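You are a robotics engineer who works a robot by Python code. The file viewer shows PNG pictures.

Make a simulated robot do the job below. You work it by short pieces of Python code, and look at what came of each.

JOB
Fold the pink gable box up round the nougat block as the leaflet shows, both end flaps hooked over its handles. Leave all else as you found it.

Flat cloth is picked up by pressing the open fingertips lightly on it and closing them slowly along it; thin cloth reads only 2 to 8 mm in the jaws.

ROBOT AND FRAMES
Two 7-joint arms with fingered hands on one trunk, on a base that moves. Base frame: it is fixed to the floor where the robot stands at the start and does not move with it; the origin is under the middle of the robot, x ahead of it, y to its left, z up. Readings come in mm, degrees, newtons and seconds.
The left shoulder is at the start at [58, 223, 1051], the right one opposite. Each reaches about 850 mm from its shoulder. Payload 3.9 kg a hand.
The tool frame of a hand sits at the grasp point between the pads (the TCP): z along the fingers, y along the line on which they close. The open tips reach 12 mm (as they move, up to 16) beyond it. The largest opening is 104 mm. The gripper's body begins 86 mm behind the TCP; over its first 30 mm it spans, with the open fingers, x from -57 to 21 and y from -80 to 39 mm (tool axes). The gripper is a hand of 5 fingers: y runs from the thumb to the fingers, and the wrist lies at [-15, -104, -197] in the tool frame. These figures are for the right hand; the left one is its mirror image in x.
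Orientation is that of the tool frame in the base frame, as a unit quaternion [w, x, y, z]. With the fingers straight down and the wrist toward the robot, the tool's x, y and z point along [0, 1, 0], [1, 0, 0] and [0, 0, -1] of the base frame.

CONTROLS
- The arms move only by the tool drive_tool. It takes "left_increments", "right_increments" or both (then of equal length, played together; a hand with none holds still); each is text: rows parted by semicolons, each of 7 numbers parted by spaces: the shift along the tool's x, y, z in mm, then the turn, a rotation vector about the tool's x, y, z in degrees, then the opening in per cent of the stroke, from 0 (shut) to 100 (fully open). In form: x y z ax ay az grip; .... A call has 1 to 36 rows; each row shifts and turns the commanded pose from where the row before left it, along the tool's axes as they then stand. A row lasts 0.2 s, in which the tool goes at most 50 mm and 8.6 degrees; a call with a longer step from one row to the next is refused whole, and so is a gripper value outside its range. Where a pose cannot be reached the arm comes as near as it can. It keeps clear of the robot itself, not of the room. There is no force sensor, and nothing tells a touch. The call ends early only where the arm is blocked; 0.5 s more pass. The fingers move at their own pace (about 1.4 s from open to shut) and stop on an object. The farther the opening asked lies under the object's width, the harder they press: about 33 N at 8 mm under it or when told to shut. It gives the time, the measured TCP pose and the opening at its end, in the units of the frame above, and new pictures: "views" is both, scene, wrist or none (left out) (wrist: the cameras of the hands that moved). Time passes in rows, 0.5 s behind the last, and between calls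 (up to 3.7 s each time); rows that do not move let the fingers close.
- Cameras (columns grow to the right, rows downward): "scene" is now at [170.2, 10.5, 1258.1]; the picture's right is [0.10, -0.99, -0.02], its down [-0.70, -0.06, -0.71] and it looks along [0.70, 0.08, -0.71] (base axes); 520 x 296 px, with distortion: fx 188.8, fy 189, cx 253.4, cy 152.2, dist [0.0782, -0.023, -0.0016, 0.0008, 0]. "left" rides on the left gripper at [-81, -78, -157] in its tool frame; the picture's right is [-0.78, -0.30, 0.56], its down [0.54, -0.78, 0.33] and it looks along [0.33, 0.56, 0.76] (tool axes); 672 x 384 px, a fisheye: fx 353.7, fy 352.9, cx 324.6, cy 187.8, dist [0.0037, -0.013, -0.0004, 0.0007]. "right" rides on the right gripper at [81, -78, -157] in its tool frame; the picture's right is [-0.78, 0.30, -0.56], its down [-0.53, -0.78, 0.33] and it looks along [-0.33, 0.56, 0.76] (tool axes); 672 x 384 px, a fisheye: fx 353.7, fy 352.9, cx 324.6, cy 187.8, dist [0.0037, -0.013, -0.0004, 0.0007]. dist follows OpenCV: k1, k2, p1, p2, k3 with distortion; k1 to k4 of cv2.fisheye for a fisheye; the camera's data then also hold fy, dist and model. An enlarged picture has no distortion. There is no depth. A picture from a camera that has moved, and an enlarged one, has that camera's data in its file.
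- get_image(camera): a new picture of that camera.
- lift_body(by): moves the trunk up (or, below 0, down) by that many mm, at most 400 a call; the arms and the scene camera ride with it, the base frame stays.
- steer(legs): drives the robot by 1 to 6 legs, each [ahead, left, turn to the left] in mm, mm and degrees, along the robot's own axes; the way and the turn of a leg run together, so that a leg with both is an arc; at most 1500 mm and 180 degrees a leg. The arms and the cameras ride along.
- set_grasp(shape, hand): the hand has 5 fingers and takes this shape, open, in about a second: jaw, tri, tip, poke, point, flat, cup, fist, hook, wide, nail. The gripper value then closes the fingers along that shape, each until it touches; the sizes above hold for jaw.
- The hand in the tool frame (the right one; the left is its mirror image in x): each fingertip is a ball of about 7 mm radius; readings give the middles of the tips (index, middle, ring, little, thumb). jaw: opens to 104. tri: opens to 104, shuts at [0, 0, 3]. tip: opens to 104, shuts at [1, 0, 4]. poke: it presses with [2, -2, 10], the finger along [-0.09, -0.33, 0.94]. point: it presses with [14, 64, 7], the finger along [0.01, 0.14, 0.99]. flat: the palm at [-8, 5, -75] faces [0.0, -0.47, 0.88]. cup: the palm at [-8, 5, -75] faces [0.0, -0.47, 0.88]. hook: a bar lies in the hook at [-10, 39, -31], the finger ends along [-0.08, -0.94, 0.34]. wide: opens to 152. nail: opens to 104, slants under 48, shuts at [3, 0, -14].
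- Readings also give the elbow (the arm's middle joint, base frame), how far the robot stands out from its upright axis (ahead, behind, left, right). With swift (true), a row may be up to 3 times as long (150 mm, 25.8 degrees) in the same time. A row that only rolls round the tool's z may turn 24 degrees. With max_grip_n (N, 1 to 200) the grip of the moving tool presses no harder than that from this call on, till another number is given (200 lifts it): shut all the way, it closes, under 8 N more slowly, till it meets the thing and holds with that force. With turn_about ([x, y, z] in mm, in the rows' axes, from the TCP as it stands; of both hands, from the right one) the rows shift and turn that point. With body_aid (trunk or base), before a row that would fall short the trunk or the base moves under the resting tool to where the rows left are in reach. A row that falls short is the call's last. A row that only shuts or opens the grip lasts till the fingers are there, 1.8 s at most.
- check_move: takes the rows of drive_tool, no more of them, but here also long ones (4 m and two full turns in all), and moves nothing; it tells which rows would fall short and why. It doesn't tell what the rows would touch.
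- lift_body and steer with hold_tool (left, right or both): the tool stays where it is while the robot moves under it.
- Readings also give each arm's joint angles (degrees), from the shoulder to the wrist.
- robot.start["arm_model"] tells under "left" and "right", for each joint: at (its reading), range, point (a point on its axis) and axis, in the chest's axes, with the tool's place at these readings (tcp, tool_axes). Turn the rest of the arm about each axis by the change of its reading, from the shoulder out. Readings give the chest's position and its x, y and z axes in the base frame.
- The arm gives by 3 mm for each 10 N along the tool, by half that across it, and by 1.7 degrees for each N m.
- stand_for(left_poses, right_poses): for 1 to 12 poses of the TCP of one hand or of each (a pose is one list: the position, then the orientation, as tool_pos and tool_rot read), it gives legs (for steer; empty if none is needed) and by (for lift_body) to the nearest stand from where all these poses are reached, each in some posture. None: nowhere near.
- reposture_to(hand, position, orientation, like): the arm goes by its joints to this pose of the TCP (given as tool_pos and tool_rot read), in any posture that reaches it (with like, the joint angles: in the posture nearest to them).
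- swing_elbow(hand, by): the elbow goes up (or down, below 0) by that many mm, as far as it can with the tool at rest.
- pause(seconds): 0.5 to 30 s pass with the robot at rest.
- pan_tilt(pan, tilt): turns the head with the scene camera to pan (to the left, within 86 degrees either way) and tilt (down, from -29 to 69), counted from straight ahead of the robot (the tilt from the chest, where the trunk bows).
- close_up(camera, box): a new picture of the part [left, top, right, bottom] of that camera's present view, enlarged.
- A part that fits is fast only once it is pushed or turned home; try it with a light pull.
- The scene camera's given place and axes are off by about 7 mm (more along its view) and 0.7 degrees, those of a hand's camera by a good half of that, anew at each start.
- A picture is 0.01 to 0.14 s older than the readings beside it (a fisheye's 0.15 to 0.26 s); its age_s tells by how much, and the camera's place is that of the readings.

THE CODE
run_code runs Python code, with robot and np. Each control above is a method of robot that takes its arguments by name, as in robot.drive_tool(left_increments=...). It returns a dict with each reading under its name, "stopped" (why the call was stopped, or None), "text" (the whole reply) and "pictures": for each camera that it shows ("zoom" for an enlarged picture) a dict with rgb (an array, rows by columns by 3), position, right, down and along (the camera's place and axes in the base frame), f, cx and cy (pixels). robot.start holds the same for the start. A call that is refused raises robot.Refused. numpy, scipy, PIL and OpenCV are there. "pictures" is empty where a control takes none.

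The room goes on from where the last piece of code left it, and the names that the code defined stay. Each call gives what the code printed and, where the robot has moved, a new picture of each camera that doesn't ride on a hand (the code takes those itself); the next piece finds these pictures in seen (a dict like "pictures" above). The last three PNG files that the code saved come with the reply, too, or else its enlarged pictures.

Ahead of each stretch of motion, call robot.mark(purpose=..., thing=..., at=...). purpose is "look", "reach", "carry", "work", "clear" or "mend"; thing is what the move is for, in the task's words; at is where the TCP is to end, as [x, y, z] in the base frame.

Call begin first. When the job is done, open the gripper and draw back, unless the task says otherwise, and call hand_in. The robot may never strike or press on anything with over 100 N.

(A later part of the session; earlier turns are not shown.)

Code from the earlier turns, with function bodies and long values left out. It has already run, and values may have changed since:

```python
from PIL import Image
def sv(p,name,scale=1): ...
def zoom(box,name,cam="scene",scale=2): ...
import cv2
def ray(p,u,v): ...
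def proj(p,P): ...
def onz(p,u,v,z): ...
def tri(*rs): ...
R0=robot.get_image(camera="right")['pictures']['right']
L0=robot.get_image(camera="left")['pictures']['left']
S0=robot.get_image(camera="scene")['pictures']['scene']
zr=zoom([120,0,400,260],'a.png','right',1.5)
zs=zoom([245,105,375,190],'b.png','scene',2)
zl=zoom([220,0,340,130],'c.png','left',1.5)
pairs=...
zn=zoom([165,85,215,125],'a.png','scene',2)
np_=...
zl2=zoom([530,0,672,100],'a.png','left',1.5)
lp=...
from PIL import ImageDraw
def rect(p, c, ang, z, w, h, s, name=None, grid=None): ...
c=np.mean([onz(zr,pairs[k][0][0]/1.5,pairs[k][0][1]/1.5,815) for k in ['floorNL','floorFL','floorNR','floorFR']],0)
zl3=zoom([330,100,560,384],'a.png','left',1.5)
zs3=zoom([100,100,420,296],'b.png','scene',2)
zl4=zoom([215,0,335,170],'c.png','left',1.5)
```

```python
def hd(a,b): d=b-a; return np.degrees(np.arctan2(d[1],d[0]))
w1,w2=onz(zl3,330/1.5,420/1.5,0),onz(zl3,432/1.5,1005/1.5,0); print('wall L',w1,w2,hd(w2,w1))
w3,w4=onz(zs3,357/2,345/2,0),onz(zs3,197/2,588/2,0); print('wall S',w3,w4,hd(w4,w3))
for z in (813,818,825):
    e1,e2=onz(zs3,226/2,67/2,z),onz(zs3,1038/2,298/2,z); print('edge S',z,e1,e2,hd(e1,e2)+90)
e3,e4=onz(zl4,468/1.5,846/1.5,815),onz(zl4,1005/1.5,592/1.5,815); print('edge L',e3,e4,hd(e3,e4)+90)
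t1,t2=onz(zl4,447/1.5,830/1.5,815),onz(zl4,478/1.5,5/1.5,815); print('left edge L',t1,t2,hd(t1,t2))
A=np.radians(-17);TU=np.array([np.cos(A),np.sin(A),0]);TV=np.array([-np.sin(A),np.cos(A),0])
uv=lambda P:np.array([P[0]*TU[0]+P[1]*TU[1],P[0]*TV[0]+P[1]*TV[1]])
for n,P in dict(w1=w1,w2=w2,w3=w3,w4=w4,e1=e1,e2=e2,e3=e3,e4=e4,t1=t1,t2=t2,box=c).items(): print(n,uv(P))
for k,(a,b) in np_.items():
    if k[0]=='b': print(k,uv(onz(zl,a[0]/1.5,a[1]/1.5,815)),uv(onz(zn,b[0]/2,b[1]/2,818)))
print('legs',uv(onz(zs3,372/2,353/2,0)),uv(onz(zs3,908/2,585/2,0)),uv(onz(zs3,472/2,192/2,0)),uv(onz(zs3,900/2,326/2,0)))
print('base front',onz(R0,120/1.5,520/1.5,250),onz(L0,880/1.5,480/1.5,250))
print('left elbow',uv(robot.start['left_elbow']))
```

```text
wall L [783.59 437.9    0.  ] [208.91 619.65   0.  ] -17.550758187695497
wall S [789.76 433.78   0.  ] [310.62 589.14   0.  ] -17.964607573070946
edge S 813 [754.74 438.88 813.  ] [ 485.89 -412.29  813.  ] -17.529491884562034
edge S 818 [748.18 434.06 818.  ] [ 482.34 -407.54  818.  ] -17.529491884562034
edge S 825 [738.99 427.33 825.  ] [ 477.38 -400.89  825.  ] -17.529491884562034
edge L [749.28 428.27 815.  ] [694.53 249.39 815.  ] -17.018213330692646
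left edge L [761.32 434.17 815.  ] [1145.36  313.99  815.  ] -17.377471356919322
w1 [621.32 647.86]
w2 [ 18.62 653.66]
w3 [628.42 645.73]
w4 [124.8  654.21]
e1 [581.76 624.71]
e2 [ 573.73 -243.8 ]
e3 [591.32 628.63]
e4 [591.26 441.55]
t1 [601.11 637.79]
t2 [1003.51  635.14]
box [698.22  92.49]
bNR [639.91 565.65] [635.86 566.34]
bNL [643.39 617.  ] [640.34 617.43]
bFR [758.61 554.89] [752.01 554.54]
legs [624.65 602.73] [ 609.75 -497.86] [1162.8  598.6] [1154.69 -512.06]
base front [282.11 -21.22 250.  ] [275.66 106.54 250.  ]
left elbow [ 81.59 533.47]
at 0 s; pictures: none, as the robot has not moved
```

```python
from scipy.spatial.transform import Rotation as Rot
from scipy.optimize import least_squares
AM=robot.start['arm_model']
def fk(h,q):
    m=AM[h];R=np.eye(3);t=np.zeros(3);pts=[]
    for i in range(7):
        p=np.array(m['point'][i]);a=np.array(m['axis'][i]);a=a/np.linalg.norm(a)
        pts.append(R@p+t)
        Ri=Rot.from_rotvec(a*np.radians(q[i]-m['at'][i])).as_matrix()
        t=R@(p-Ri@p)+t;R=R@Ri
    return R@np.array(m['tcp'])+t,R@np.array(m['tool_axes']).T,np.array(pts)
def q2R(q): return Rot.from_quat([q[1],q[2],q[3],q[0]]).as_matrix()
def R2q(R): q=Rot.from_matrix(R).as_quat(); return [float(q[3]),float(q[0]),float(q[1]),float(q[2])]
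def Rz(a): return Rot.from_euler('z',a,degrees=True).as_matrix()
def Rx(a): return Rot.from_euler('x',a,degrees=True).as_matrix()
def Ry(a): return Rot.from_euler('y',a,degrees=True).as_matrix()
RD=np.array([[0,1,0],[1,0,0],[0,0,-1.]]).T
def chest(s): return np.array(s['chest position']),np.array(s['chest axes']).T
def ik(h,P,R,ch,q0,w=0.02):
    cp,cR=ch;Pc=cR.T@(np.array(P)-cp);Rc=cR.T@R;rg=np.array(AM[h]['range'])
    q0=np.clip(np.array(q0,float),rg[:,0]+.5,rg[:,1]-.5)
    def f(q):
        p,r,_=fk(h,q); return np.r_[p-Pc,np.degrees(Rot.from_matrix(r@Rc.T).as_rotvec())*3,w*(q-q0)]
    s=least_squares(f,q0,bounds=(rg[:,0],rg[:,1]))
    p,r,pts=fk(h,s.x)
    return s.x,np.linalg.norm(s.fun[:6]),pts@cR.T+cp
st=robot.start
ch0=chest(st)
def stand(u,v,hdg,dz):
    P=u*TU+v*TV
    return P+Rz(hdg)@(ch0[0]*[1,0,1])+[0,0,dz],Rz(hdg)@ch0[1]
def T(u,v,z): return u*TU+v*TV+np.array([0,0,z])
for (u,v,hdg,dz) in [(190,10,-17,0),(190,10,-17,150),(190,60,-17,150)]:
    chs=stand(u,v,hdg,dz);print('stand',u,v,hdg,dz)
    q=st['left_joint angles']
    for a in np.linspace(0,1,6):
        P=(1-a)*T(u+430,v+287,997+dz)+a*T(698,586,880)
        R=Rz(-17+a*85)@RD@Rx(-10*a)
        q,e,pts=ik('left',P,R,chs,q); print(np.round(q),round(e,1),'elbow',uv(pts[3]),round(pts[3][2]),'wrist',uv(pts[5]))
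r=robot.check_move(left_increments="0 0 100 0 0 0 100; 0 0 0 0 0 -80 100");print(r)
```

```text
stand 190 10 -17 0
[  70.   56.  -20.  128.   69. -114.   46.] 0.0 elbow [422.59 500.07] 976 wrist [515.62 311.93]
[  62.   63.  -18.  127.   59. -111.   53.] 0.0 elbow [383.55 520.93] 972 wrist [524.89 336.56]
[  56.   67.  -19.  123.   49. -109.   61.] 0.0 elbow [359.79 530.92] 972 wrist [545.12 359.04]
[  54.   67.  -22.  116.   39. -110.   69.] 0.0 elbow [355.18 531.47] 968 wrist [576.89 383.07]
[  55.   64.  -26.  105.   28. -112.   75.] 0.0 elbow [367.06 524.28] 959 wrist [619.56 412.46]
[  59.   60.  -31.   89.   18. -112.   81.] 0.0 elbow [392.99 509.58] 951 wrist [671.2  450.72]
stand 190 10 -17 150
[  70.   56.  -20.  128.   69. -114.   46.] 0.0 elbow [422.59 500.07] 1126 wrist [515.62 311.93]
[  55.   65.  -17.  129.   57. -106.   54.] 0.0 elbow [365.02 526.24] 1113 wrist [524.9  336.55]
[  43.   69.  -18.  126.   45. -100.   65.] 0.0 elbow [330.94 536.5 ] 1109 wrist [545.12 359.04]
[ 37.  68. -21. 117.  32. -99.  76.] 0.0 elbow [325.37 532.65] 1093 wrist [576.89 383.07]
[ 37.  62. -25. 104.  21. -99.  84.] 0.0 elbow [339.32 517.51] 1066 wrist [619.55 412.46]
[ 42.  54. -29.  83.  12. -98.  91.] 0.0 elbow [371.23 491.45] 1041 wrist [671.19 450.72]
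stand 190 60 -17 150
[  70.   56.  -20.  128.   69. -114.   46.] 0.0 elbow [422.59 550.07] 1126 wrist [515.62 361.93]
[  57.   63.  -19.  130.   56. -108.   55.] 0.0 elbow [374.53 571.45] 1110 wrist [524.9  376.56]
[  46.   66.  -21.  127.   43. -104.   67.] 0.0 elbow [347.27 578.65] 1100 wrist [545.12 389.04]
[  41.   64.  -25.  120.   30. -104.   78.] 0.0 elbow [342.86 573.17] 1082 wrist [576.88 403.07]
[  40.   59.  -29.  107.   19. -105.   87.] 0.0 elbow [354.34 557.42] 1057 wrist [619.55 422.46]
[  43.   51.  -32.   89.   11. -104.   95.] 0.0 elbow [380.07 531.85] 1033 wrist [671.18 450.72]
{'stopped': None, 'text': 'every row is in reach\nleft fingertips at the last pose, as now bent (base frame): [[446.0, 343.0, 896.0], [430.0, 346.0, 895.0], [413.0, 350.0, 899.0], [398.0, 350.0, 918.0], [420.0, 228.0, 897.0]]', 'every row is in reach': '', 'left fingertips at the last pose, as now bent (base frame)': [[446.0, 343.0, 896.0], [430.0, 346.0, 895.0], [413.0, 350.0, 899.0], [398.0, 350.0, 918.0], [420.0, 228.0, 897.0]], 'pictures': {}}
at 0 s; pictures: scene
```

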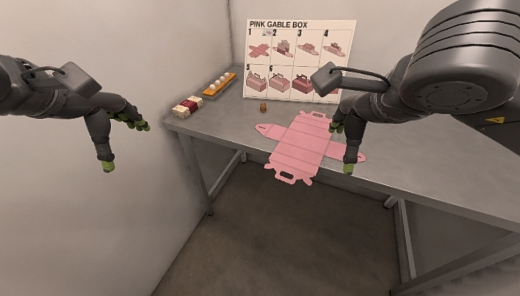

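```python
zoom([335,325,395,384],'a.png','left',1.2)
zoom([280,140,335,200],'b.png','left',1.2)
zoom([92,140,132,180],'c.png','scene',2)
```

```text
at 0 s; pictures: a.png, b.png, c.png
```

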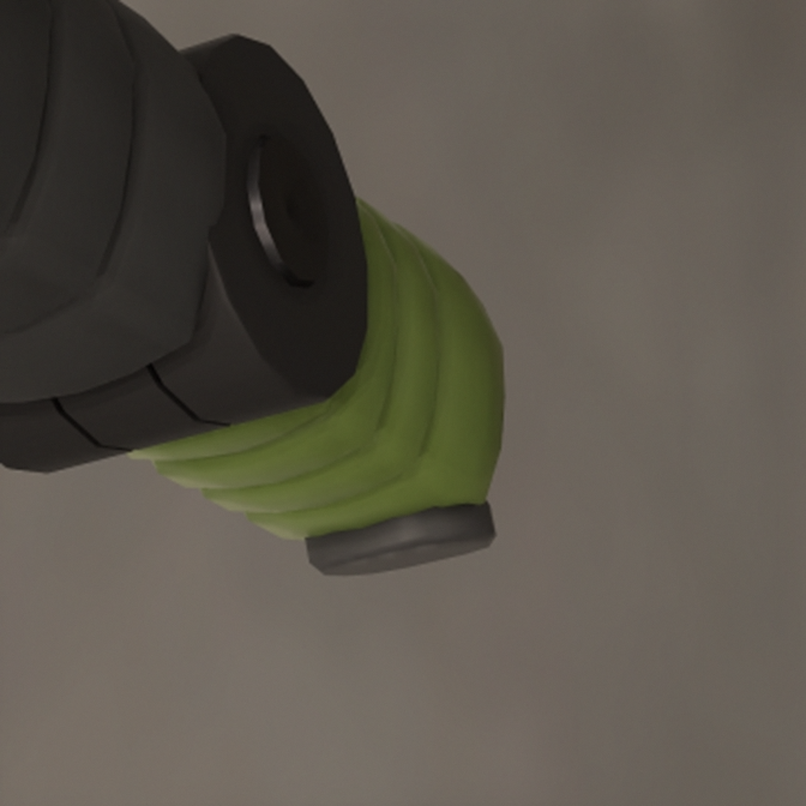

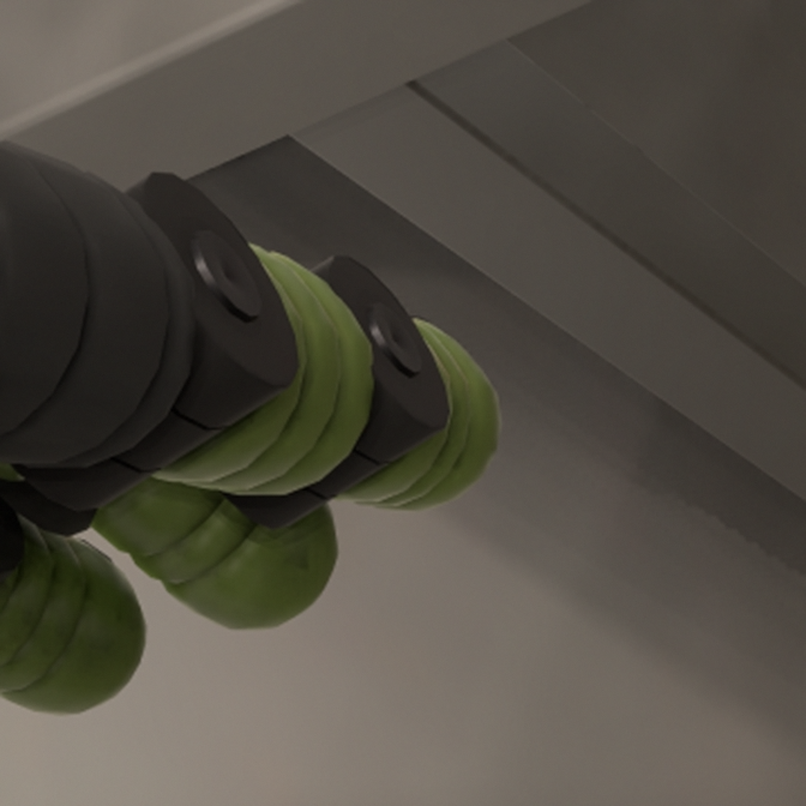

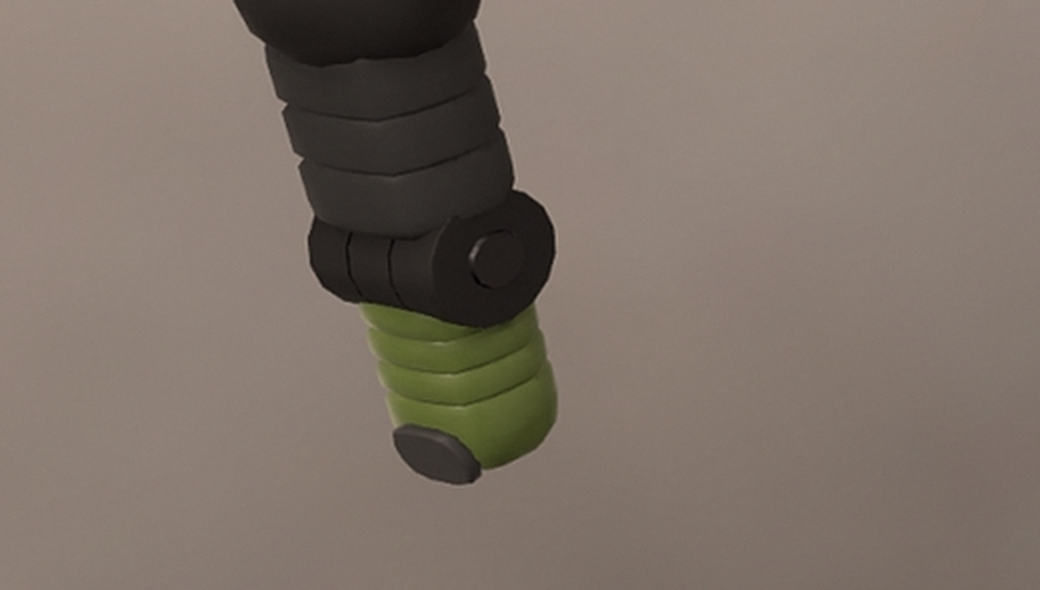

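```python
BC=np.array([693,-115,815.]);BA=-22.0
def B(a,b,h): return BC+Rz(BA)@np.array([a,b,h],float)
def BR(yaw=0,tx=0,ty=0): return Rz(BA+yaw)@RD@Rx(tx)@Ry(ty)
poses={'R far':('right',B(180,0,0),BR()),'R far tilt':('right',B(180,0,0),BR(0,15)),'R hold':('right',B(0,0,105),BR()),'R hold hi':('right',B(0,0,160),BR()),
'L place':('left',B(0,0,17),BR()),'L hold':('left',B(0,0,105),BR()),
'L near':('left',B(-125,40,-10),BR(-70,-50)),'L near up':('left',B(-50,40,70),BR(-70,-50)),
'L tip':('left',B(0,180,0),BR(-90,-10)),'L push':('left',B(0,70,90),BR(-90,-45)),'L tip2':('left',B(0,180,0),BR(0)),'L tip3':('left',B(0,180,0),BR(90,15)),
'R tip':('right',B(0,-180,0),BR(90,-10)),'R push':('right',B(0,-70,90),BR(90,-45))}
print(BR(-90,-45).round(2))
for (u,v,hdg,dz) in [(200,10,-17,0),(200,10,-17,120),(230,10,-17,120),(200,10,-17,200)]:
    chs=stand(u,v,hdg,dz);print('stand',u,v,hdg,dz)
    for k,(h,P,R) in poses.items():
        q,e,pts=ik(h,P,R,chs,st[h+'_joint angles']); rg=np.array(AM[h]['range'])
        print('  %-10s'%k,np.round(q).astype(int),round(e,1),'marg',round(np.min(np.minimum(q-rg[:,0],rg[:,1]-q))),'elbow',uv(pts[3]).round(),round(pts[3][2]))
```

```text
[[ 0.93 -0.26 -0.26]
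 [-0.37 -0.66 -0.66]
 [ 0.    0.71 -0.71]]
stand 200 10 -17 0
  R far      [  91   -5  -80   50 -136   74 -116] 0.0 marg 18 elbow [ 579. -164.] 1004
  R far tilt [  96  -22  -72   10 -123   72 -141] 0.7 marg 1 elbow [556. -76.] 1038
  R hold     [  97    2  -76   96 -129  106  -92] 0.0 marg 9 elbow [ 586. -207.] 1043
  R hold hi  [ 103    1  -72   93 -124  109  -95] 0.0 marg 6 elbow [ 585. -201.] 1079
  L place    [  63   27  -52  119   33 -103   57] 0.0 marg 12 elbow [506. 368.] 885
  L hold     [  75   25  -48  118   43 -112   57] 0.0 marg 3 elbow [541. 355.] 938
  L near     [  8   7  20 117  96 -93 -62] 0.0 marg 22 elbow [270. 278.] 726
  L near up  [ 26  13  13 111  95 -87 -49] 0.0 marg 28 elbow [368. 310.] 752
  L tip      [  54   35  -14   78   90 -108  -70] 0.0 marg 7 elbow [461. 418.] 871
  L push     [  50   16    6   81  101 -106  -58] 0.0 marg 9 elbow [475. 327.] 824
  L tip2     [ 48  52 -33 118  46 -84  37] 0.0 marg 26 elbow [402. 485.] 899
  L tip3     [  83   45  -71  100   64 -115  133] 0.0 marg 0 elbow [496. 450.] 987
  R tip      [ 128   35 -147  102 -164  -27 -110] 19.2 marg 0 elbow [ 507. -393.] 1168
  R push     [ 104   43 -110  100 -164  -29 -112] 0.0 marg 0 elbow [ 512. -421.] 1063
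stand 200 10 -17 120
  R far      [  80   -9  -85   39 -142   61 -114] 0.0 marg 14 elbow [ 561. -141.] 1068
  R far tilt [  84  -22  -75    7 -127   59 -140] 10.1 marg 1 elbow [545. -72.] 1098
  R hold     [  84    4  -84   96 -142   99  -89] 0.0 marg 16 elbow [ 576. -214.] 1088
  R hold hi  [  90    3  -80   97 -136  103  -91] 0.0 marg 12 elbow [ 583. -212.] 1121
  L place    [ 49  29 -57 113  19 -87  56] 0.0 marg 28 elbow [456. 375.] 951
  L hold     [ 59  28 -54 118  29 -99  56] 0.0 marg 16 elbow [493. 372.] 988
  L near     [  3   7  17  99  95 -91 -85] 0.0 marg 24 elbow [242. 275.] 846
  L near up  [ 17  10  12  99  94 -87 -71] 0.0 marg 28 elbow [321. 295.] 855
  L tip      [ 46  34 -18  69  86 -98 -85] 0.0 marg 17 elbow [437. 409.] 960
  L push     [  42   17    3   71   98 -105  -77] 0.0 marg 10 elbow [442. 327.] 916
  L tip2     [ 36  51 -38 111  34 -68  38] 0.0 marg 33 elbow [369. 478.] 984
  L tip3     [  52   34  -46   95   33 -115  119] 0.0 marg 0 elbow [457. 406.] 976
  R tip      [ 112   30 -146   93 -164  -24 -118] 0.0 marg 0 elbow [ 544. -369.] 1218
  R push     [  87   39 -108   90 -164  -33 -126] 0.0 marg 0 elbow [ 518. -404.] 1105
stand 230 10 -17 120
  R far      [  79   -4  -86   53 -145   68 -108] 0.0 marg 19 elbow [ 594. -171.] 1059
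  R far tilt [  82  -14  -78   28 -129   68 -129] 0.1 marg 9 elbow [ 589. -118.] 1080
  R hold     [  84    4  -84  102 -142  103  -85] 0.0 marg 12 elbow [ 605. -214.] 1083
  R hold hi  [  90    3  -80  102 -136  106  -86] 0.0 marg 9 elbow [ 612. -211.] 1118
  L place    [ 47  30 -58 119  17 -90  58] 0.0 marg 25 elbow [474. 383.] 946
  L hold     [  58   29  -54  124   28 -102   59] 0.0 marg 13 elbow [515. 377.] 983
  L near     [ -1   5  19 104  95 -92 -86] 0.0 marg 23 elbow [245. 266.] 848
  L near up  [ 12   9  14 105  95 -88 -70] 0.0 marg 27 elbow [323. 289.] 850
  L tip      [ 40  36 -16  78  87 -97 -82] 0.0 marg 18 elbow [439. 422.] 949
  L push     [  36   17    5   79   99 -105  -74] 0.0 marg 10 elbow [445. 327.] 899
  L tip2     [ 32  54 -37 117  32 -68  42] 0.0 marg 27 elbow [379. 491.] 990
  L tip3     [  52   39  -50  102   38 -115  126] 0.0 marg 0 elbow [474. 428.] 985
  R tip      [ 113   33 -147  100 -164  -19 -120] 0.0 marg 0 elbow [ 565. -383.] 1221
  R push     [  85   42 -107   97 -164  -29 -128] 0.0 marg 0 elbow [ 535. -418.] 1102
stand 200 10 -17 200
  R far      [  74  -22  -87    9 -140   43 -122] 1.1 marg 1 elbow [526. -70.] 1126
  R far tilt [  76  -21  -77    7 -132   48 -136] 25.6 marg 2 elbow [535. -78.] 1137
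  R hold     [  77    4  -89   92 -150   92  -88] 0.0 marg 14 elbow [ 560. -215.] 1123
  R hold hi  [  82    4  -85   95 -144   97  -89] 0.0 marg 18 elbow [ 572. -215.] 1153
  L place    [ 42  28 -59 104  12 -76  56] 0.0 marg 39 elbow [428. 369.] 1005
  L hold     [ 50  29 -57 114  20 -88  56] 0.0 marg 27 elbow [459. 375.] 1034
  L near     [ 37  53 -79  82   5  50  33] 0.0 marg 62 elbow [359. 484.] 1066
  L near up  [ 16   9  11  86  95 -87 -86] 0.0 marg 28 elbow [312. 289.] 932
  L tip      [ 45  30 -21  57  83 -92 -97] 0.0 marg 23 elbow [438. 391.] 1027
  L push     [  41   16    0   58   96 -103  -92] 0.0 marg 12 elbow [438. 324.] 992
  L tip2     [ 31  47 -41 102  27 -57  38] 0.0 marg 42 elbow [357. 462.] 1038
  L tip3     [  43   29  -41   87   22 -106  114] 0.0 marg 9 elbow [433. 378.] 1014
  R tip      [  98   29 -142   83 -164  -24 -124] 0.0 marg 0 elbow [ 552. -359.] 1228
  R push     [  77   34 -107   79 -164  -39 -133] 0.0 marg 0 elbow [ 517. -380.] 1136
at 0 s; pictures: none, as the robot has not moved
```

```python
robot.mark(purpose="reach",thing="nougat block",at=[827,351,900])
r=robot.lift_body(by=100);print(r['text'])
r=robot.steer(legs=[[226,-38,-17]]);print(r['text'])
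S=r
print(uv(np.r_[r['robot x, y, heading'][:2],0]),uv(r['left_elbow']))
```

```text
t: 1.8
left_tool_pos: [431.4, 287.0, 1096.9]
left_tool_rot: [0.0, 0.706, 0.708, 0.0]
left_opening: 103.7
left_shape: jaw
left_fingertips: [[-5.9, 57.9, 1.9], [10.7, 58.4, 3.4], [27.7, 60.4, -0.1], [42.8, 56.9, -18.7], [-0.1, -58.7, 2.2]]
left_joint angles: [66.0, 54.4, -24.9, 122.3, 65.0, -110.7, 43.4]
left_elbow: [208.0, 484.1, 1084.1]
right_tool_pos: [468.7, -137.6, 1093.4]
right_tool_rot: [-0.002, 0.707, 0.707, -0.003]
right_opening: 103.6
right_shape: jaw
right_fingertips: [[6.6, 57.8, 2.7], [-10.8, 59.6, 3.9], [-28.2, 59.0, 0.4], [-43.1, 57.0, -18.8], [0.1, -59.4, 1.9]]
right_joint angles: [96.0, 40.7, -67.3, 115.3, -113.0, 99.8, -112.5]
right_elbow: [284.8, -421.3, 1179.4]
trunk travel left (down, up): [-275.0, 116.0]
robot x, y, heading: [-1.1, 5.3, -0.2]
stands out: [545.0, 382.0, 566.0, 495.0]
chest position: [-12.8, 0.3, 1158.2]
chest axes: [[0.9986, 0.0, -0.0534], [0.0, 1.0, -0.0006], [0.0534, 0.0006, 0.9986]]
head pan, tilt: [5.9, 35.2]
t: 4.1
left_tool_pos: [719.6, 71.9, 1096.9]
left_tool_rot: [0.0, 0.806, 0.592, -0.001]
left_opening: 103.7
left_shape: jaw
left_fingertips: [[-5.9, 57.9, 1.9], [10.7, 58.4, 3.4], [27.7, 60.4, -0.1], [42.8, 56.9, -18.7], [-0.1, -58.7, 2.2]]
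left_joint angles: [66.1, 54.3, -25.0, 122.1, 65.0, -110.8, 43.3]
left_elbow: [563.2, 328.0, 1082.8]
right_tool_pos: [626.6, -342.5, 1092.3]
right_tool_rot: [-0.002, 0.806, 0.592, -0.002]
right_opening: 103.6
right_shape: jaw
right_fingertips: [[6.6, 57.8, 2.7], [-10.8, 59.6, 3.9], [-28.2, 59.0, 0.4], [-43.1, 57.0, -18.8], [0.1, -59.4, 1.9]]
right_joint angles: [96.1, 40.7, -67.3, 115.3, -113.0, 99.8, -112.6]
right_elbow: [364.3, -563.7, 1178.8]
trunk travel left (down, up): [-273.0, 118.0]
robot x, y, heading: [220.9, -71.8, -17.4]
stands out: [546.0, 382.0, 565.0, 495.0]
chest position: [208.1, -67.8, 1160.0]
chest axes: [[0.9524, -0.2999, -0.0539], [0.3003, 0.9538, -0.0004], [0.0515, -0.0158, 0.9985]]
head pan, tilt: [5.9, 35.2]
[232.24  -4.08] [442.69 478.33]
at 4 s; pictures: scene
```

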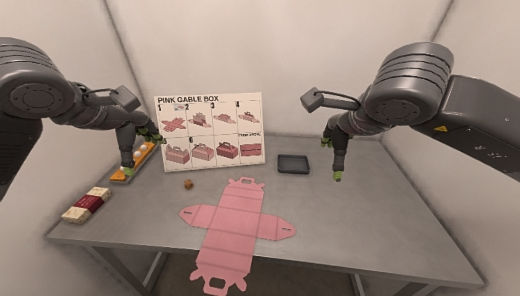

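```python
robot.mark(purpose="look",thing="pink gable box",at=[720,72,1097])
r=robot.pan_tilt(pan=12,tilt=48); S=r
S1=r['pictures']['scene']
R1=robot.get_image(camera="right")['pictures']['right']
L1=robot.get_image(camera="left")['pictures']['left']
sv(S1,'a.png',2);sv(R1,'b.png',1.5);sv(L1,'c.png',1.5)
```

```text
at 5 s; pictures: scene, a.png, b.png, c.png
```

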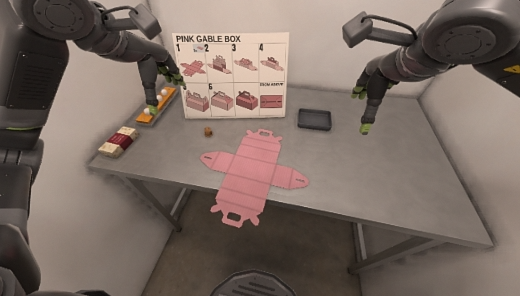

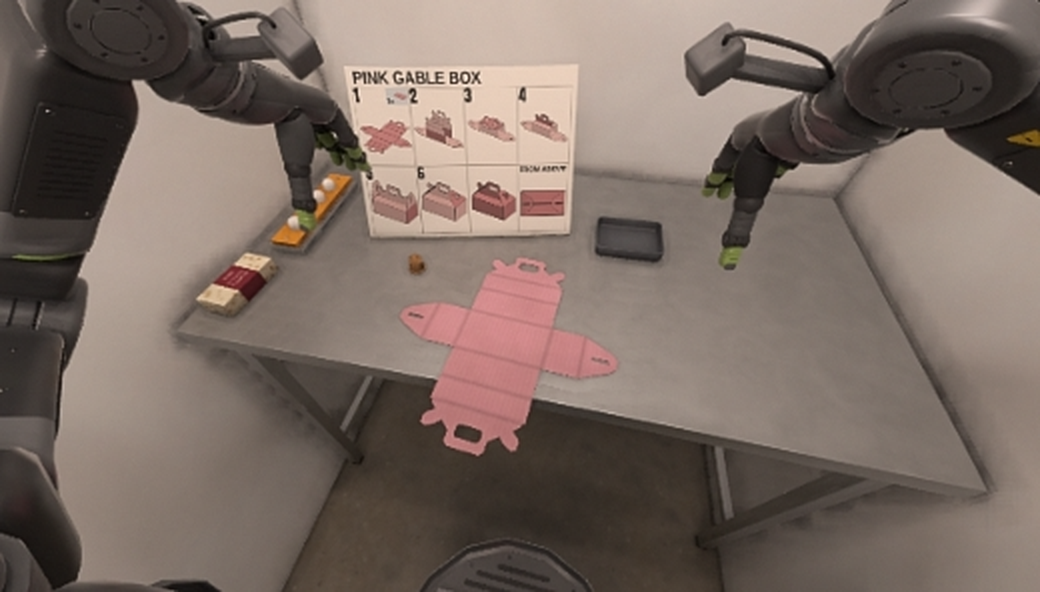

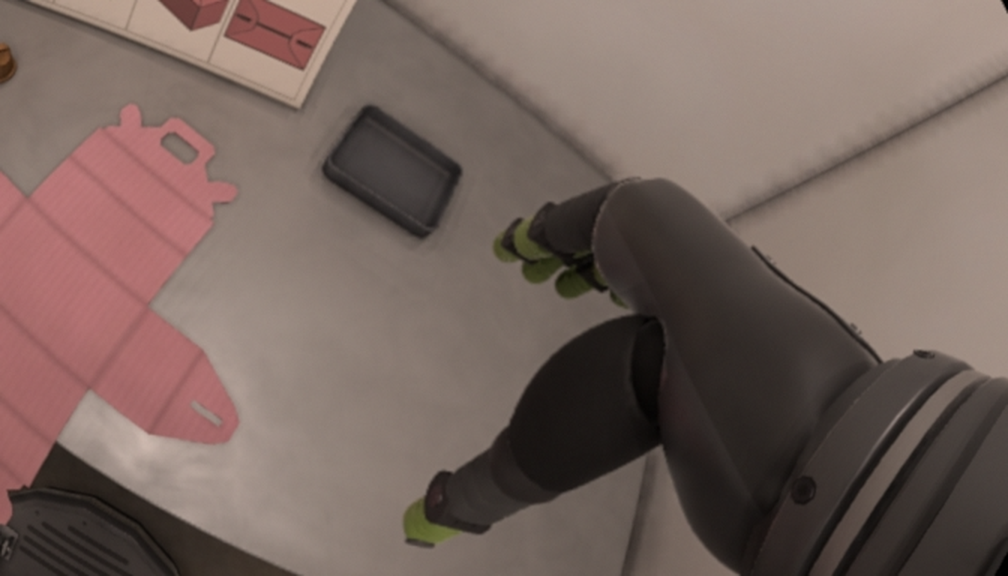

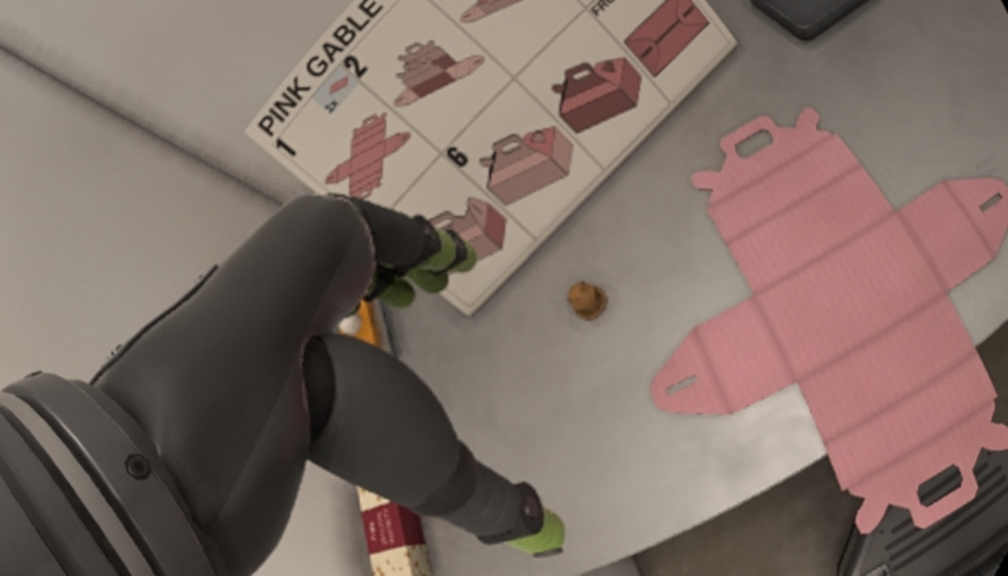

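```python
zs_1=zoom([195,122,315,232],'a.png','scene',2)
zr_1=zoom([0,60,175,350],'b.png','right',1.2)
zl_1=zoom([425,60,672,360],'c.png','left',1.2)
zn_1=zoom([92,118,147,165],'n.png','scene',2)
from skimage import measure
```

```text
Traceback (most recent call last):
  File "code16", line 6, in <module>
    from skimage import measure
ModuleNotFoundError: No module named 'skimage'
at 5 s; pictures: b.png, c.png, n.png
```

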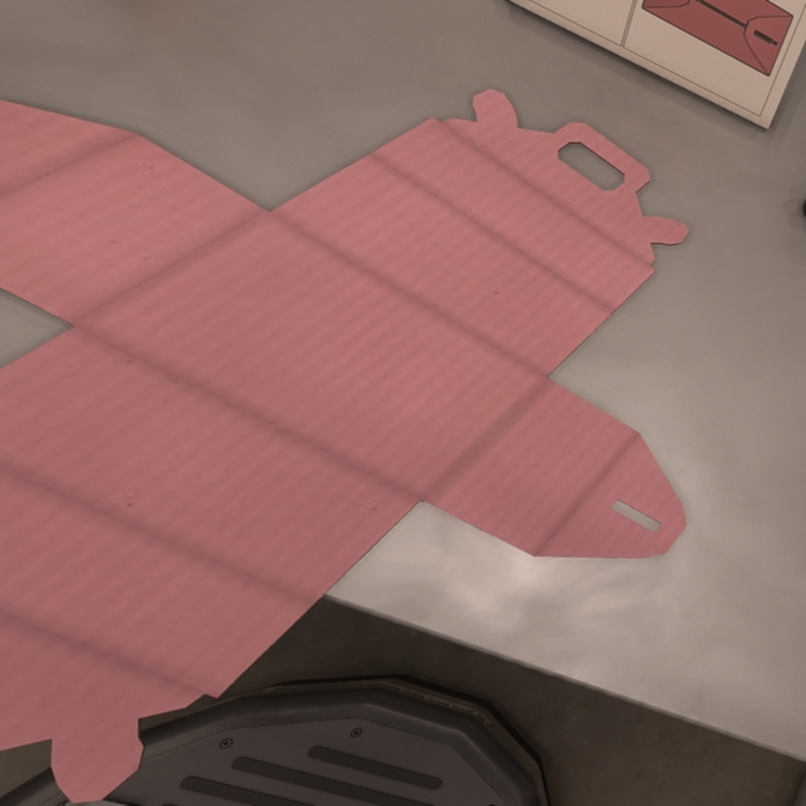

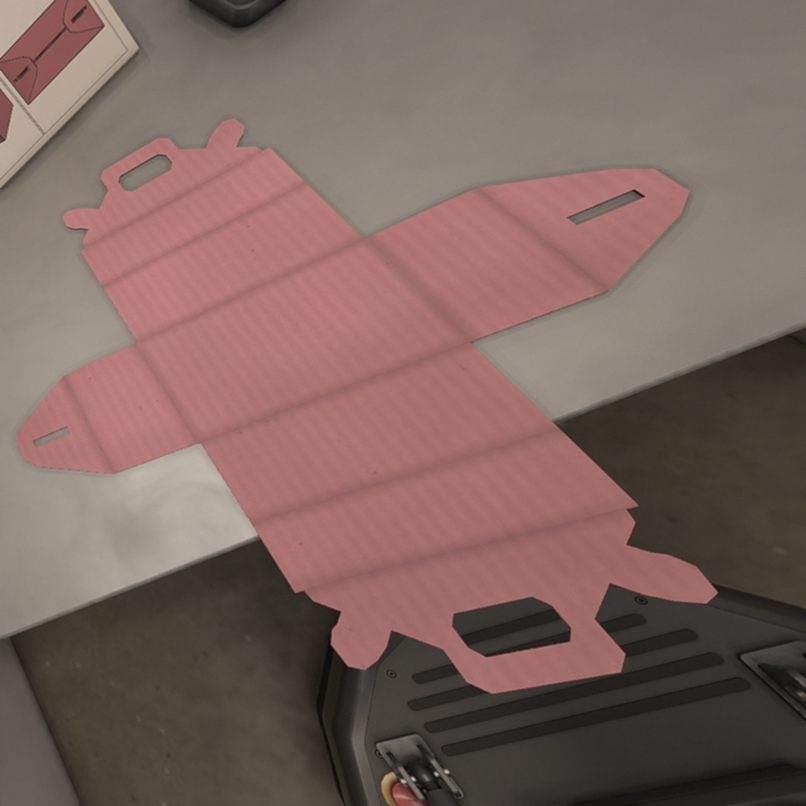

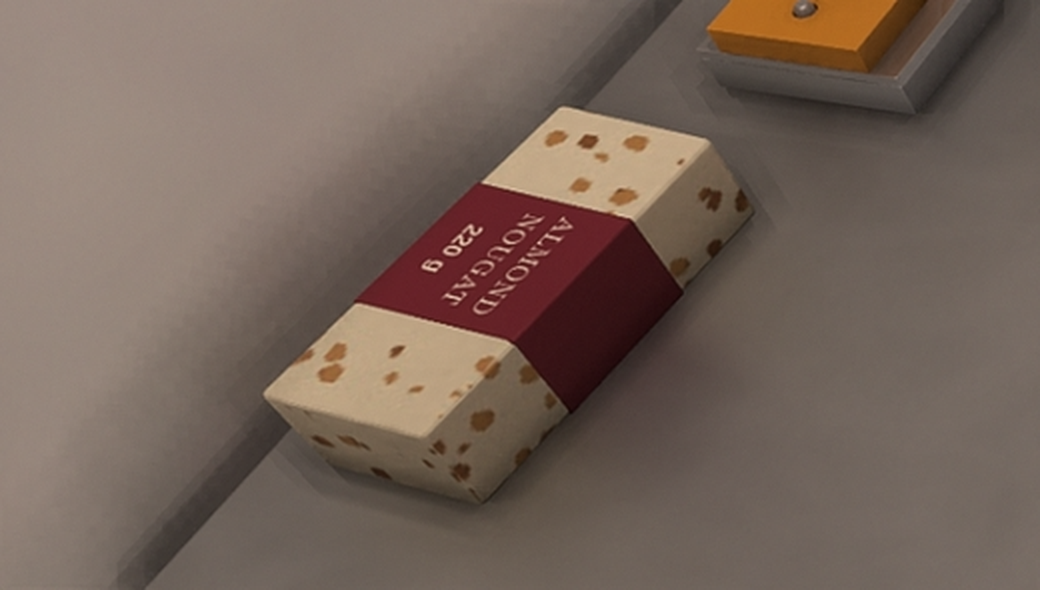

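```python
from scipy import ndimage as ndi
def pinkmask(p,up=2):
    im=cv2.resize(np.asarray(p['rgb']).astype(np.uint8),None,fx=up,fy=up,interpolation=cv2.INTER_CUBIC).astype(float)
    s=im[...,0]-im[...,1]
    m=(s>38)&(im[...,2]>0.85*im[...,1])
    lab,n=ndi.label(m); k=np.argmax(np.bincount(lab.ravel())[1:])+1
    return lab==k
def sdf(m): return (ndi.distance_transform_edt(~m)-ndi.distance_transform_edt(m))
Q0=np.array([(9,193),(18.5,184),(41.5,136),(41.5,75.3),(139,75.3),(139,70.5),(145,70),(153,61),(158,66.5),(160.5,71),(167,74),(178,72.5),(180.5,67),(177,58),(172,51),(166.3,45),(178.5,30),(193,30),(199.3,24)],float)
def outline(Q):
    return np.vstack([Q,(Q*[1,-1])[::-1],Q*[-1,-1],(Q*[-1,1])[::-1]])
O0=outline(Q0);segs=[]
for i in range(len(O0)):
    j=(i+1)%len(O0);L=np.linalg.norm(O0[j]-O0[i]);n=max(1,int(L/5))
    segs+=[(i,j,(k+.5)/n) for k in range(n)]
si=np.array([s[0] for s in segs]);sj=np.array([s[1] for s in segs]);stt=np.array([s[2] for s in segs])[:,None]
def fixcam(p,e):
    q=dict(p);M=np.array([p['right'],p['down'],p['along']]).T
    M2=M@Rot.from_rotvec(np.radians(e[3:])).as_matrix()
    q['position']=np.array(p['position'])+M@e[:3];q['right'],q['down'],q['along']=M2.T
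    return q
views=[('scene',zs),('right',zr),('left',zl2),('scene',zs_1),('right',zr_1),('left',zl_1)]
SD=[sdf(pinkmask(p))/2 for _,p in views]
ci={'scene':0,'right':1,'left':2}
sig=np.array([[5,5,7,.5,.5,.5],[3,3,4,.3,.3,.3],[3,3,4,.3,.3,.3]])
def unpack(x): return x[:4],x[4:22].reshape(3,6),x[22:22+Q0.size].reshape(-1,2),x[22+Q0.size:].reshape(-1,6)
def res(x,vis=False):
    bp,ce,dq,ve=unpack(x);O=outline(Q0+dq);P2=O[si]*(1-stt)+O[sj]*stt
    P=np.c_[P2,np.zeros(len(P2))]@Rz(bp[3]).T+bp[:3];out=[]
    for k,((n,p),D) in enumerate(zip(views,SD)):
        q=proj(fixcam(p,ce[ci[n]]+ve[k]),P);H,W=np.asarray(p['rgb']).shape[:2]
        ok=(q[:,0]>2)&(q[:,0]<W-3)&(q[:,1]>2)&(q[:,1]<H-3)
        d=ndi.map_coordinates(D,[(q[:,1]+.5)*2-.5,(q[:,0]+.5)*2-.5],order=1,mode='nearest')*ok
        out.append(d)
        if vis: print(n,np.median(np.abs(d[ok])).round(2),ok.sum())
    d=np.concatenate(out);s=SC;d=np.sign(d)*np.sqrt(s*s*np.log1p((d/s)**2))
    return np.r_[d/1.5,(ce/sig).ravel(),dq.ravel()/3,(ve/np.array([.4,.4,.4,.08,.08,.08])).ravel()]
x=np.r_[693,-115,815,-22,np.zeros(18+Q0.size+36)]
for SC in (20,5,1.5):
    x=least_squares(res,x,diff_step=None,x_scale='jac',max_nfev=25).x
bp,ce,dq,ve=unpack(x);res(x,True);print(bp);print(ce);print(Q0+dq);print(ve)
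```

```text
scene 0.34 272
right 0.29 272
left 0.28 272
scene 0.24 272
right 0.2 203
left 0.29 272
[ 691.38 -111.18  815.33  -21.9 ]
[[ 2.68 -0.91  3.19  0.25  0.05 -0.38]
 [-2.7  -1.35 -0.39 -0.16 -0.14  0.07]
 [-4.74 -1.06  1.77  0.07  0.1  -0.18]]
[[ 13.13 191.67]
 [ 36.82 144.29]
 [ 41.29 134.51]
 [ 41.35  75.06]
 [137.4   75.13]
 [138.05  71.28]
 [144.54  68.2 ]
 [151.13  60.37]
 [156.77  64.62]
 [157.48  67.72]
 [164.32  73.71]
 [176.83  72.26]
 [178.37  66.39]
 [177.08  59.42]
 [172.53  53.84]
 [165.04  43.81]
 [176.81  29.73]
 [189.99  29.85]
 [197.52  25.28]]
[[-0.05  0.2  -0.06 -0.05 -0.    0.01]
 [-0.07  0.03 -0.21  0.   -0.02  0.01]
 [ 0.18  0.28  0.46 -0.05  0.01  0.07]
 [ 0.06 -0.2   0.07  0.06  0.01 -0.02]
 [ 0.02 -0.05  0.21 -0.01  0.01 -0.  ]
 [-0.27 -0.3  -0.44  0.05  0.   -0.09]]
at 5 s; pictures: none, as the robot has not moved
```

```python
CE={n:ce[i].copy() for n,i in ci.items()}
BC=bp[:3].copy();BA=bp[3]
def cam(n,p): return fixcam(p,CE[n])
def tool(s,h): return np.array(s[h+'_tool_pos']),q2R(s[h+'_tool_rot'])
def tips(s,h): P,R=tool(s,h); return P+np.array(s[h+'_fingertips'])@R.T
def zc(n,box,name=None,scale=None,pts=None,rad=None,lines=None):
    p=cam(n,robot.close_up(camera=n,box=[int(round(v)) for v in box])['pictures']['zoom'])
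    if name: show(p,name,scale or (2 if n=='scene' else 1.4),pts,rad,lines)
    return p
def show(p,name,scale,pts=None,rad=None,lines=None):
    im=Image.fromarray(np.asarray(p['rgb']).astype(np.uint8));im=im.resize((int(im.width*scale),int(im.height*scale)),Image.LANCZOS)
    d=ImageDraw.Draw(im)
    if pts is not None:
        for P,q in zip(np.atleast_2d(pts),proj(p,pts)):
            x,y=(q+.5)*scale-.5
            r=3 if rad is None else rad*p['f']*scale/((P-p['position'])@p['along'])
            d.ellipse([x-r,y-r,x+r,y+r],outline=(0,255,255))
    for L in (lines or []):
        q=(proj(p,L)+.5)*scale-.5; d.line([tuple(v) for v in q],fill=(0,255,0))
    im.save(name)
zc('left',[250,120,400,384],'a.png',pts=tips(S,'left'),rad=7)
zc('right',[255,130,410,384],'b.png',pts=tips(S,'right'),rad=7)
zc('scene',[340,70,400,140],'c.png',pts=tips(S,'right'),rad=7)
n1={'tNL':(263,395),'tNR':(422,439),'tFR':(708,138),'tFL':(561,106),'bNR':(483,503),'bFR':(757,211)}
NG={}
for k,q in n1.items():
    a,b=np_[k]
    X,e=tri(ray(cam('left',zl),a[0]/1.5,a[1]/1.5),ray(cam('scene',zn),b[0]/2,b[1]/2),ray(cam('scene',zn_1),q[0]/2,q[1]/2));NG[k]=X;print(k,X,np.round(e,1),uv(X))
print(hd(NG['tNL'],NG['tFL']),hd(NG['tNR'],NG['tFR']))
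print('wall',uv(onz(cam('left',zl3),330/1.5,420/1.5,0)),uv(onz(cam('scene',zs3),357/2,345/2,0)), 'table left edge',uv(onz(cam('scene',zn_1),146/2,590/2,813.8)),uv(onz(cam('scene',zn_1),683/2,2/2,813.8)), 'wall shade', uv(onz(cam('scene',zn_1),110/2,580/2,813.8)))
```

```text
tNL [799.32 404.54 846.04] [1.6 0.9 1.2] [646.11 620.56]
tNR [779.48 355.25 845.24] [1.3 1.  1. ] [641.55 567.63]
tFR [892.37 311.98 845.34] [1.  0.9 0.9] [762.17 559.25]
tFL [910.35 360.36 846.4 ] [1.5 1.1 1.2] [765.22 610.77]
bNR [781.04 356.22 815.03] [1.4 0.6 1.2] [642.77 569.01]
bFR [891.48 311.48 815.04] [1.5 0.4 1.2] [761.46 558.51]
-21.699401728629788 -20.974206740913356
wall [625.73 649.62] [637.29 642.02] table left edge [597.07 640.42] [844.99 638.76] wall shade [598.   652.62]
at 5 s; pictures: a.png, b.png, c.png
```

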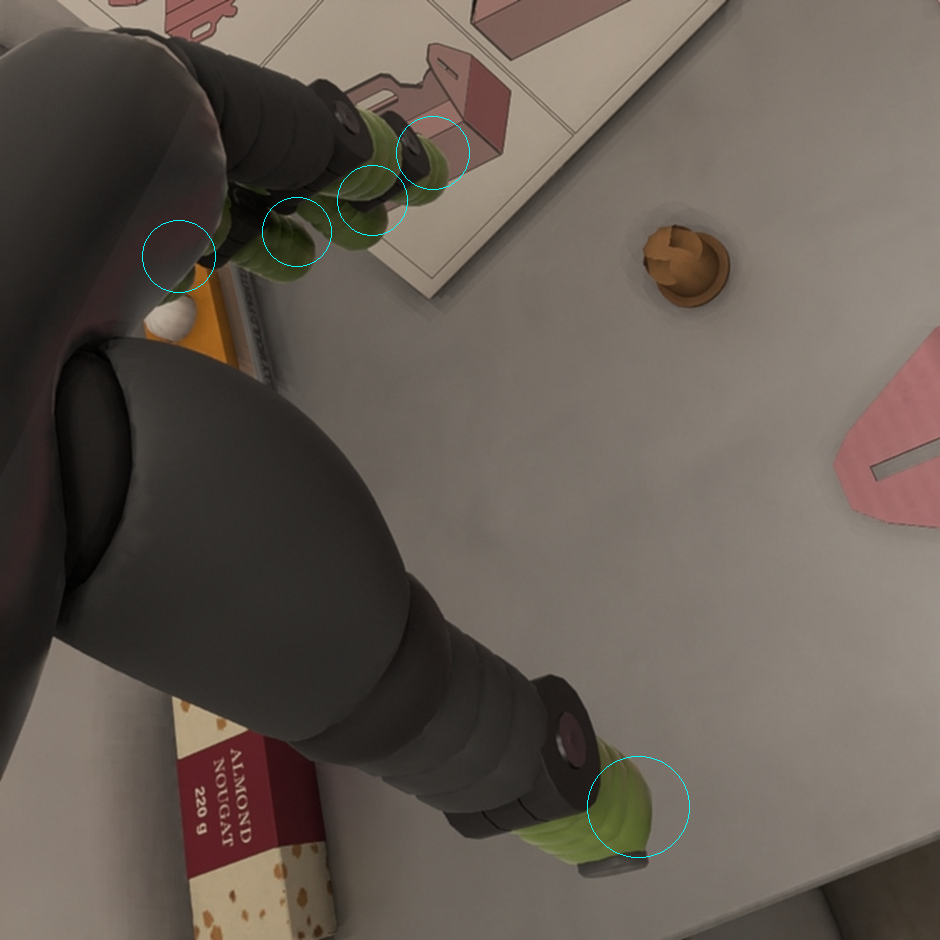

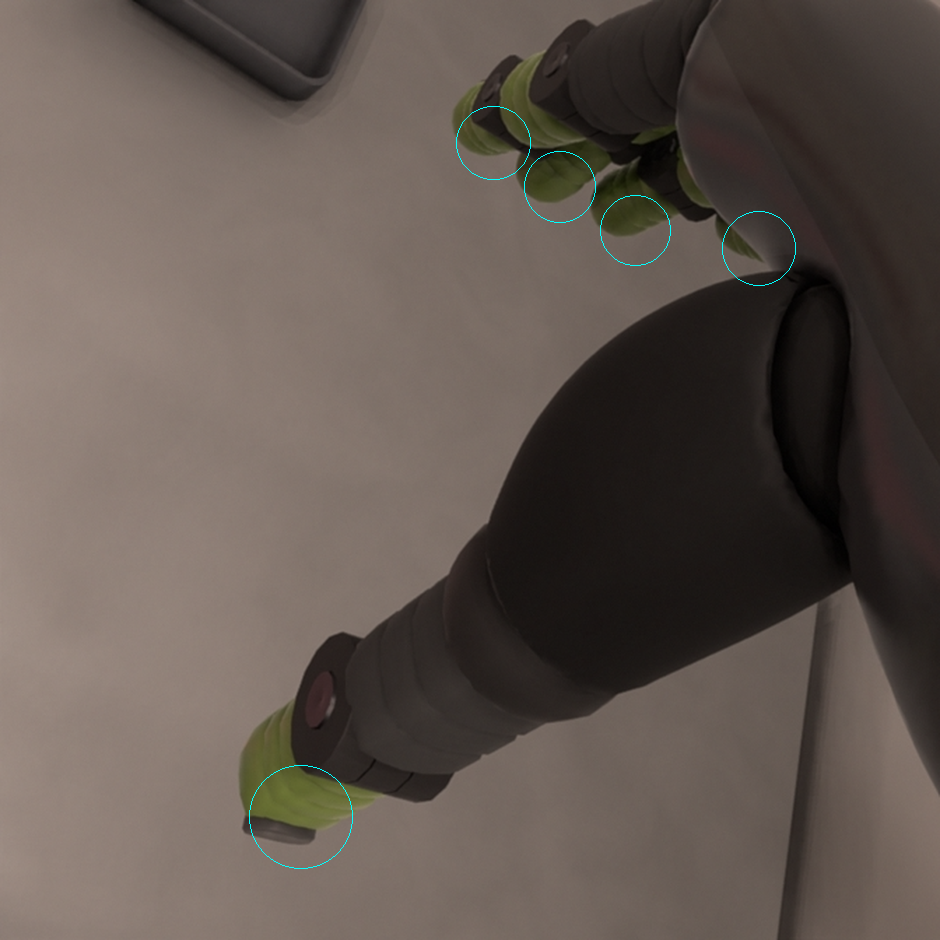

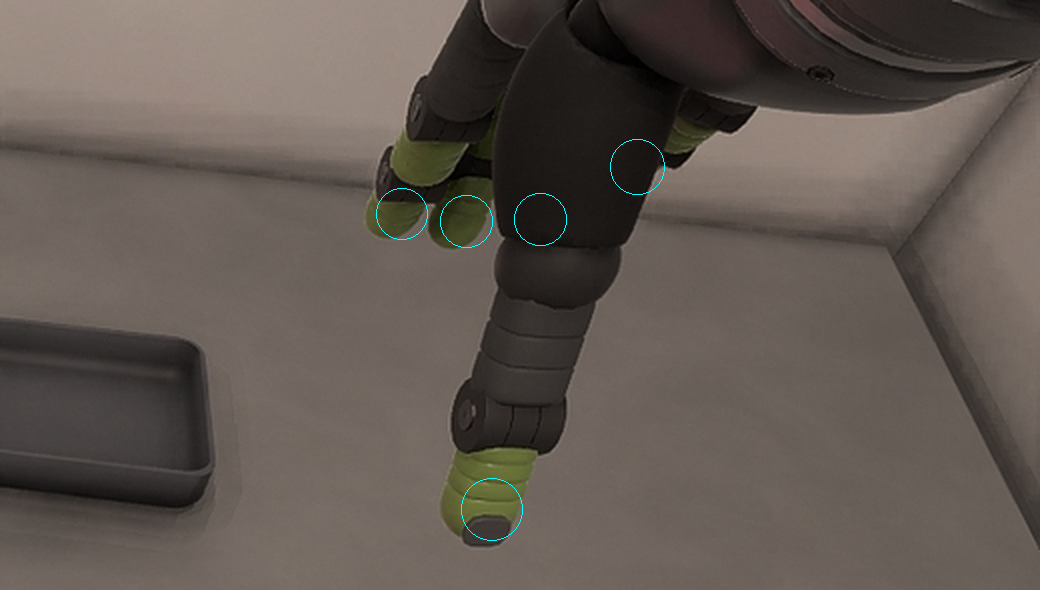

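```python
raw=lambda n,box: robot.close_up(camera=n,box=box)['pictures']['zoom']
tl,tr,ts=raw('left',[250,120,400,384]),raw('right',[255,130,410,384]),raw('scene',[340,70,400,140])
TL,TR=tips(S,'left'),tips(S,'right')
obs=[('left',tl,1.4,TL[[0,1,2,4]],[(411,170),(352,216),(279,248),(601,815)]),('right',tr,1.4,TR[[0,1,2,4]],[(489,120),(552,168),(626,202),(290,783)]),('scene',ts,2,TR[[0,1,4]],[(391,214),(456,223),(472,509)])]
ts2=raw('scene',[135,65,195,125]);show(cam('scene',ts2),'c.png',2,TL,7)
def res2(x):
    ce=unpack(x)[1];o=[res(x)]
    for n,p,sc,P,q in obs:
        pc=fixcam(p,ce[ci[n]]);d=(P-pc['position'])@pc['along']
        o.append((((proj(pc,P)+.5)*sc-.5-np.array(q))/sc*d[:,None]/p['f']).ravel()/0.7)
    return np.concatenate(o)
x[22:22+Q0.size]=0
x=least_squares(res2,x,x_scale='jac',max_nfev=25).x
bp,ce,dq,ve=unpack(x);res(x,True);print(bp);print(ce);print(res2(x)[-22:]*.7);print((Q0+dq).T)
CE={n:ce[i].copy() for n,i in ci.items()};BC=bp[:3].copy();BA=bp[3]
show(cam('scene',ts2),'c.png',2,TL,7);show(cam('left',tl),'a.png',1.4,TL,7)
for k,q in n1.items():
    a,b=np_[k]
    X,e=tri(ray(cam('left',zl),a[0]/1.5,a[1]/1.5),ray(cam('scene',zn),b[0]/2,b[1]/2),ray(cam('scene',zn_1),q[0]/2,q[1]/2));NG[k]=X;print(k,X,np.round(e,1),uv(X))
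print('wall',uv(onz(cam('left',zl3),330/1.5,420/1.5,0)),uv(onz(cam('scene',zs3),357/2,345/2,0)), 'table left edge',uv(onz(cam('scene',zn_1),146/2,590/2,BC[2]-1.5)), 'wall shade', uv(onz(cam('scene',zn_1),110/2,580/2,BC[2]-1.5)))
rect(cam('left',zl_1),BC,BA,BC[2],420,420,2.6,'b.png',20)
```

```text
scene 0.35 272
right 0.27 272
left 0.31 272
scene 0.23 272
right 0.22 199
left 0.27 272
[ 687.32 -114.75  818.5   -22.01]
[[ 5.73 -0.51  3.19  0.27  0.11 -0.37]
 [-1.07  2.4  -0.91 -0.25 -0.09  0.15]
 [-0.34 -3.42 -1.15  0.14  0.11 -0.08]]
[-0.06 -0.46 -0.03 -0.39 -0.38 -0.54  0.53 -0.07 -0.96  0.31 -0.31 -0.39
 -0.04  1.45 -0.09  0.34 -0.66 -0.23 -0.82 -0.6   1.03 -0.18]
[[  8.64  17.16  40.92  41.08 137.63 135.75 142.82 150.65 157.64 158.89
  165.95 176.79 176.89 174.7  170.2  163.69 175.33 191.63 196.2 ]
 [190.39 182.12 134.39  74.5   74.57  70.31  68.47  59.36  67.08  71.13
   72.92  71.44  64.14  57.17  51.72  43.83  29.68  29.59  22.22]]
tNL [795.53 397.29 849.01] [1.3 0.5 0.8] [644.61 612.52]
tNR [775.72 348.34 848.27] [0.8 0.5 0.6] [639.98 559.92]
tFR [887.37 305.09 848.66] [0.4 0.2 0.4] [759.39 551.2 ]
tFL [905.29 353.08 849.69] [1.  0.5 0.7] [762.5  602.34]
bNR [777.29 349.3  818.27] [1.1 0.2 0.9] [641.2  561.29]
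bFR [886.51 304.61 818.59] [1.3 0.8 0.8] [758.72 550.49]
wall [627.41 644.01] [639.27 638.14] table left edge [596.31 632.59] wall shade [597.24 644.7 ]
at 5 s; pictures: c.png, a.png, b.png
```

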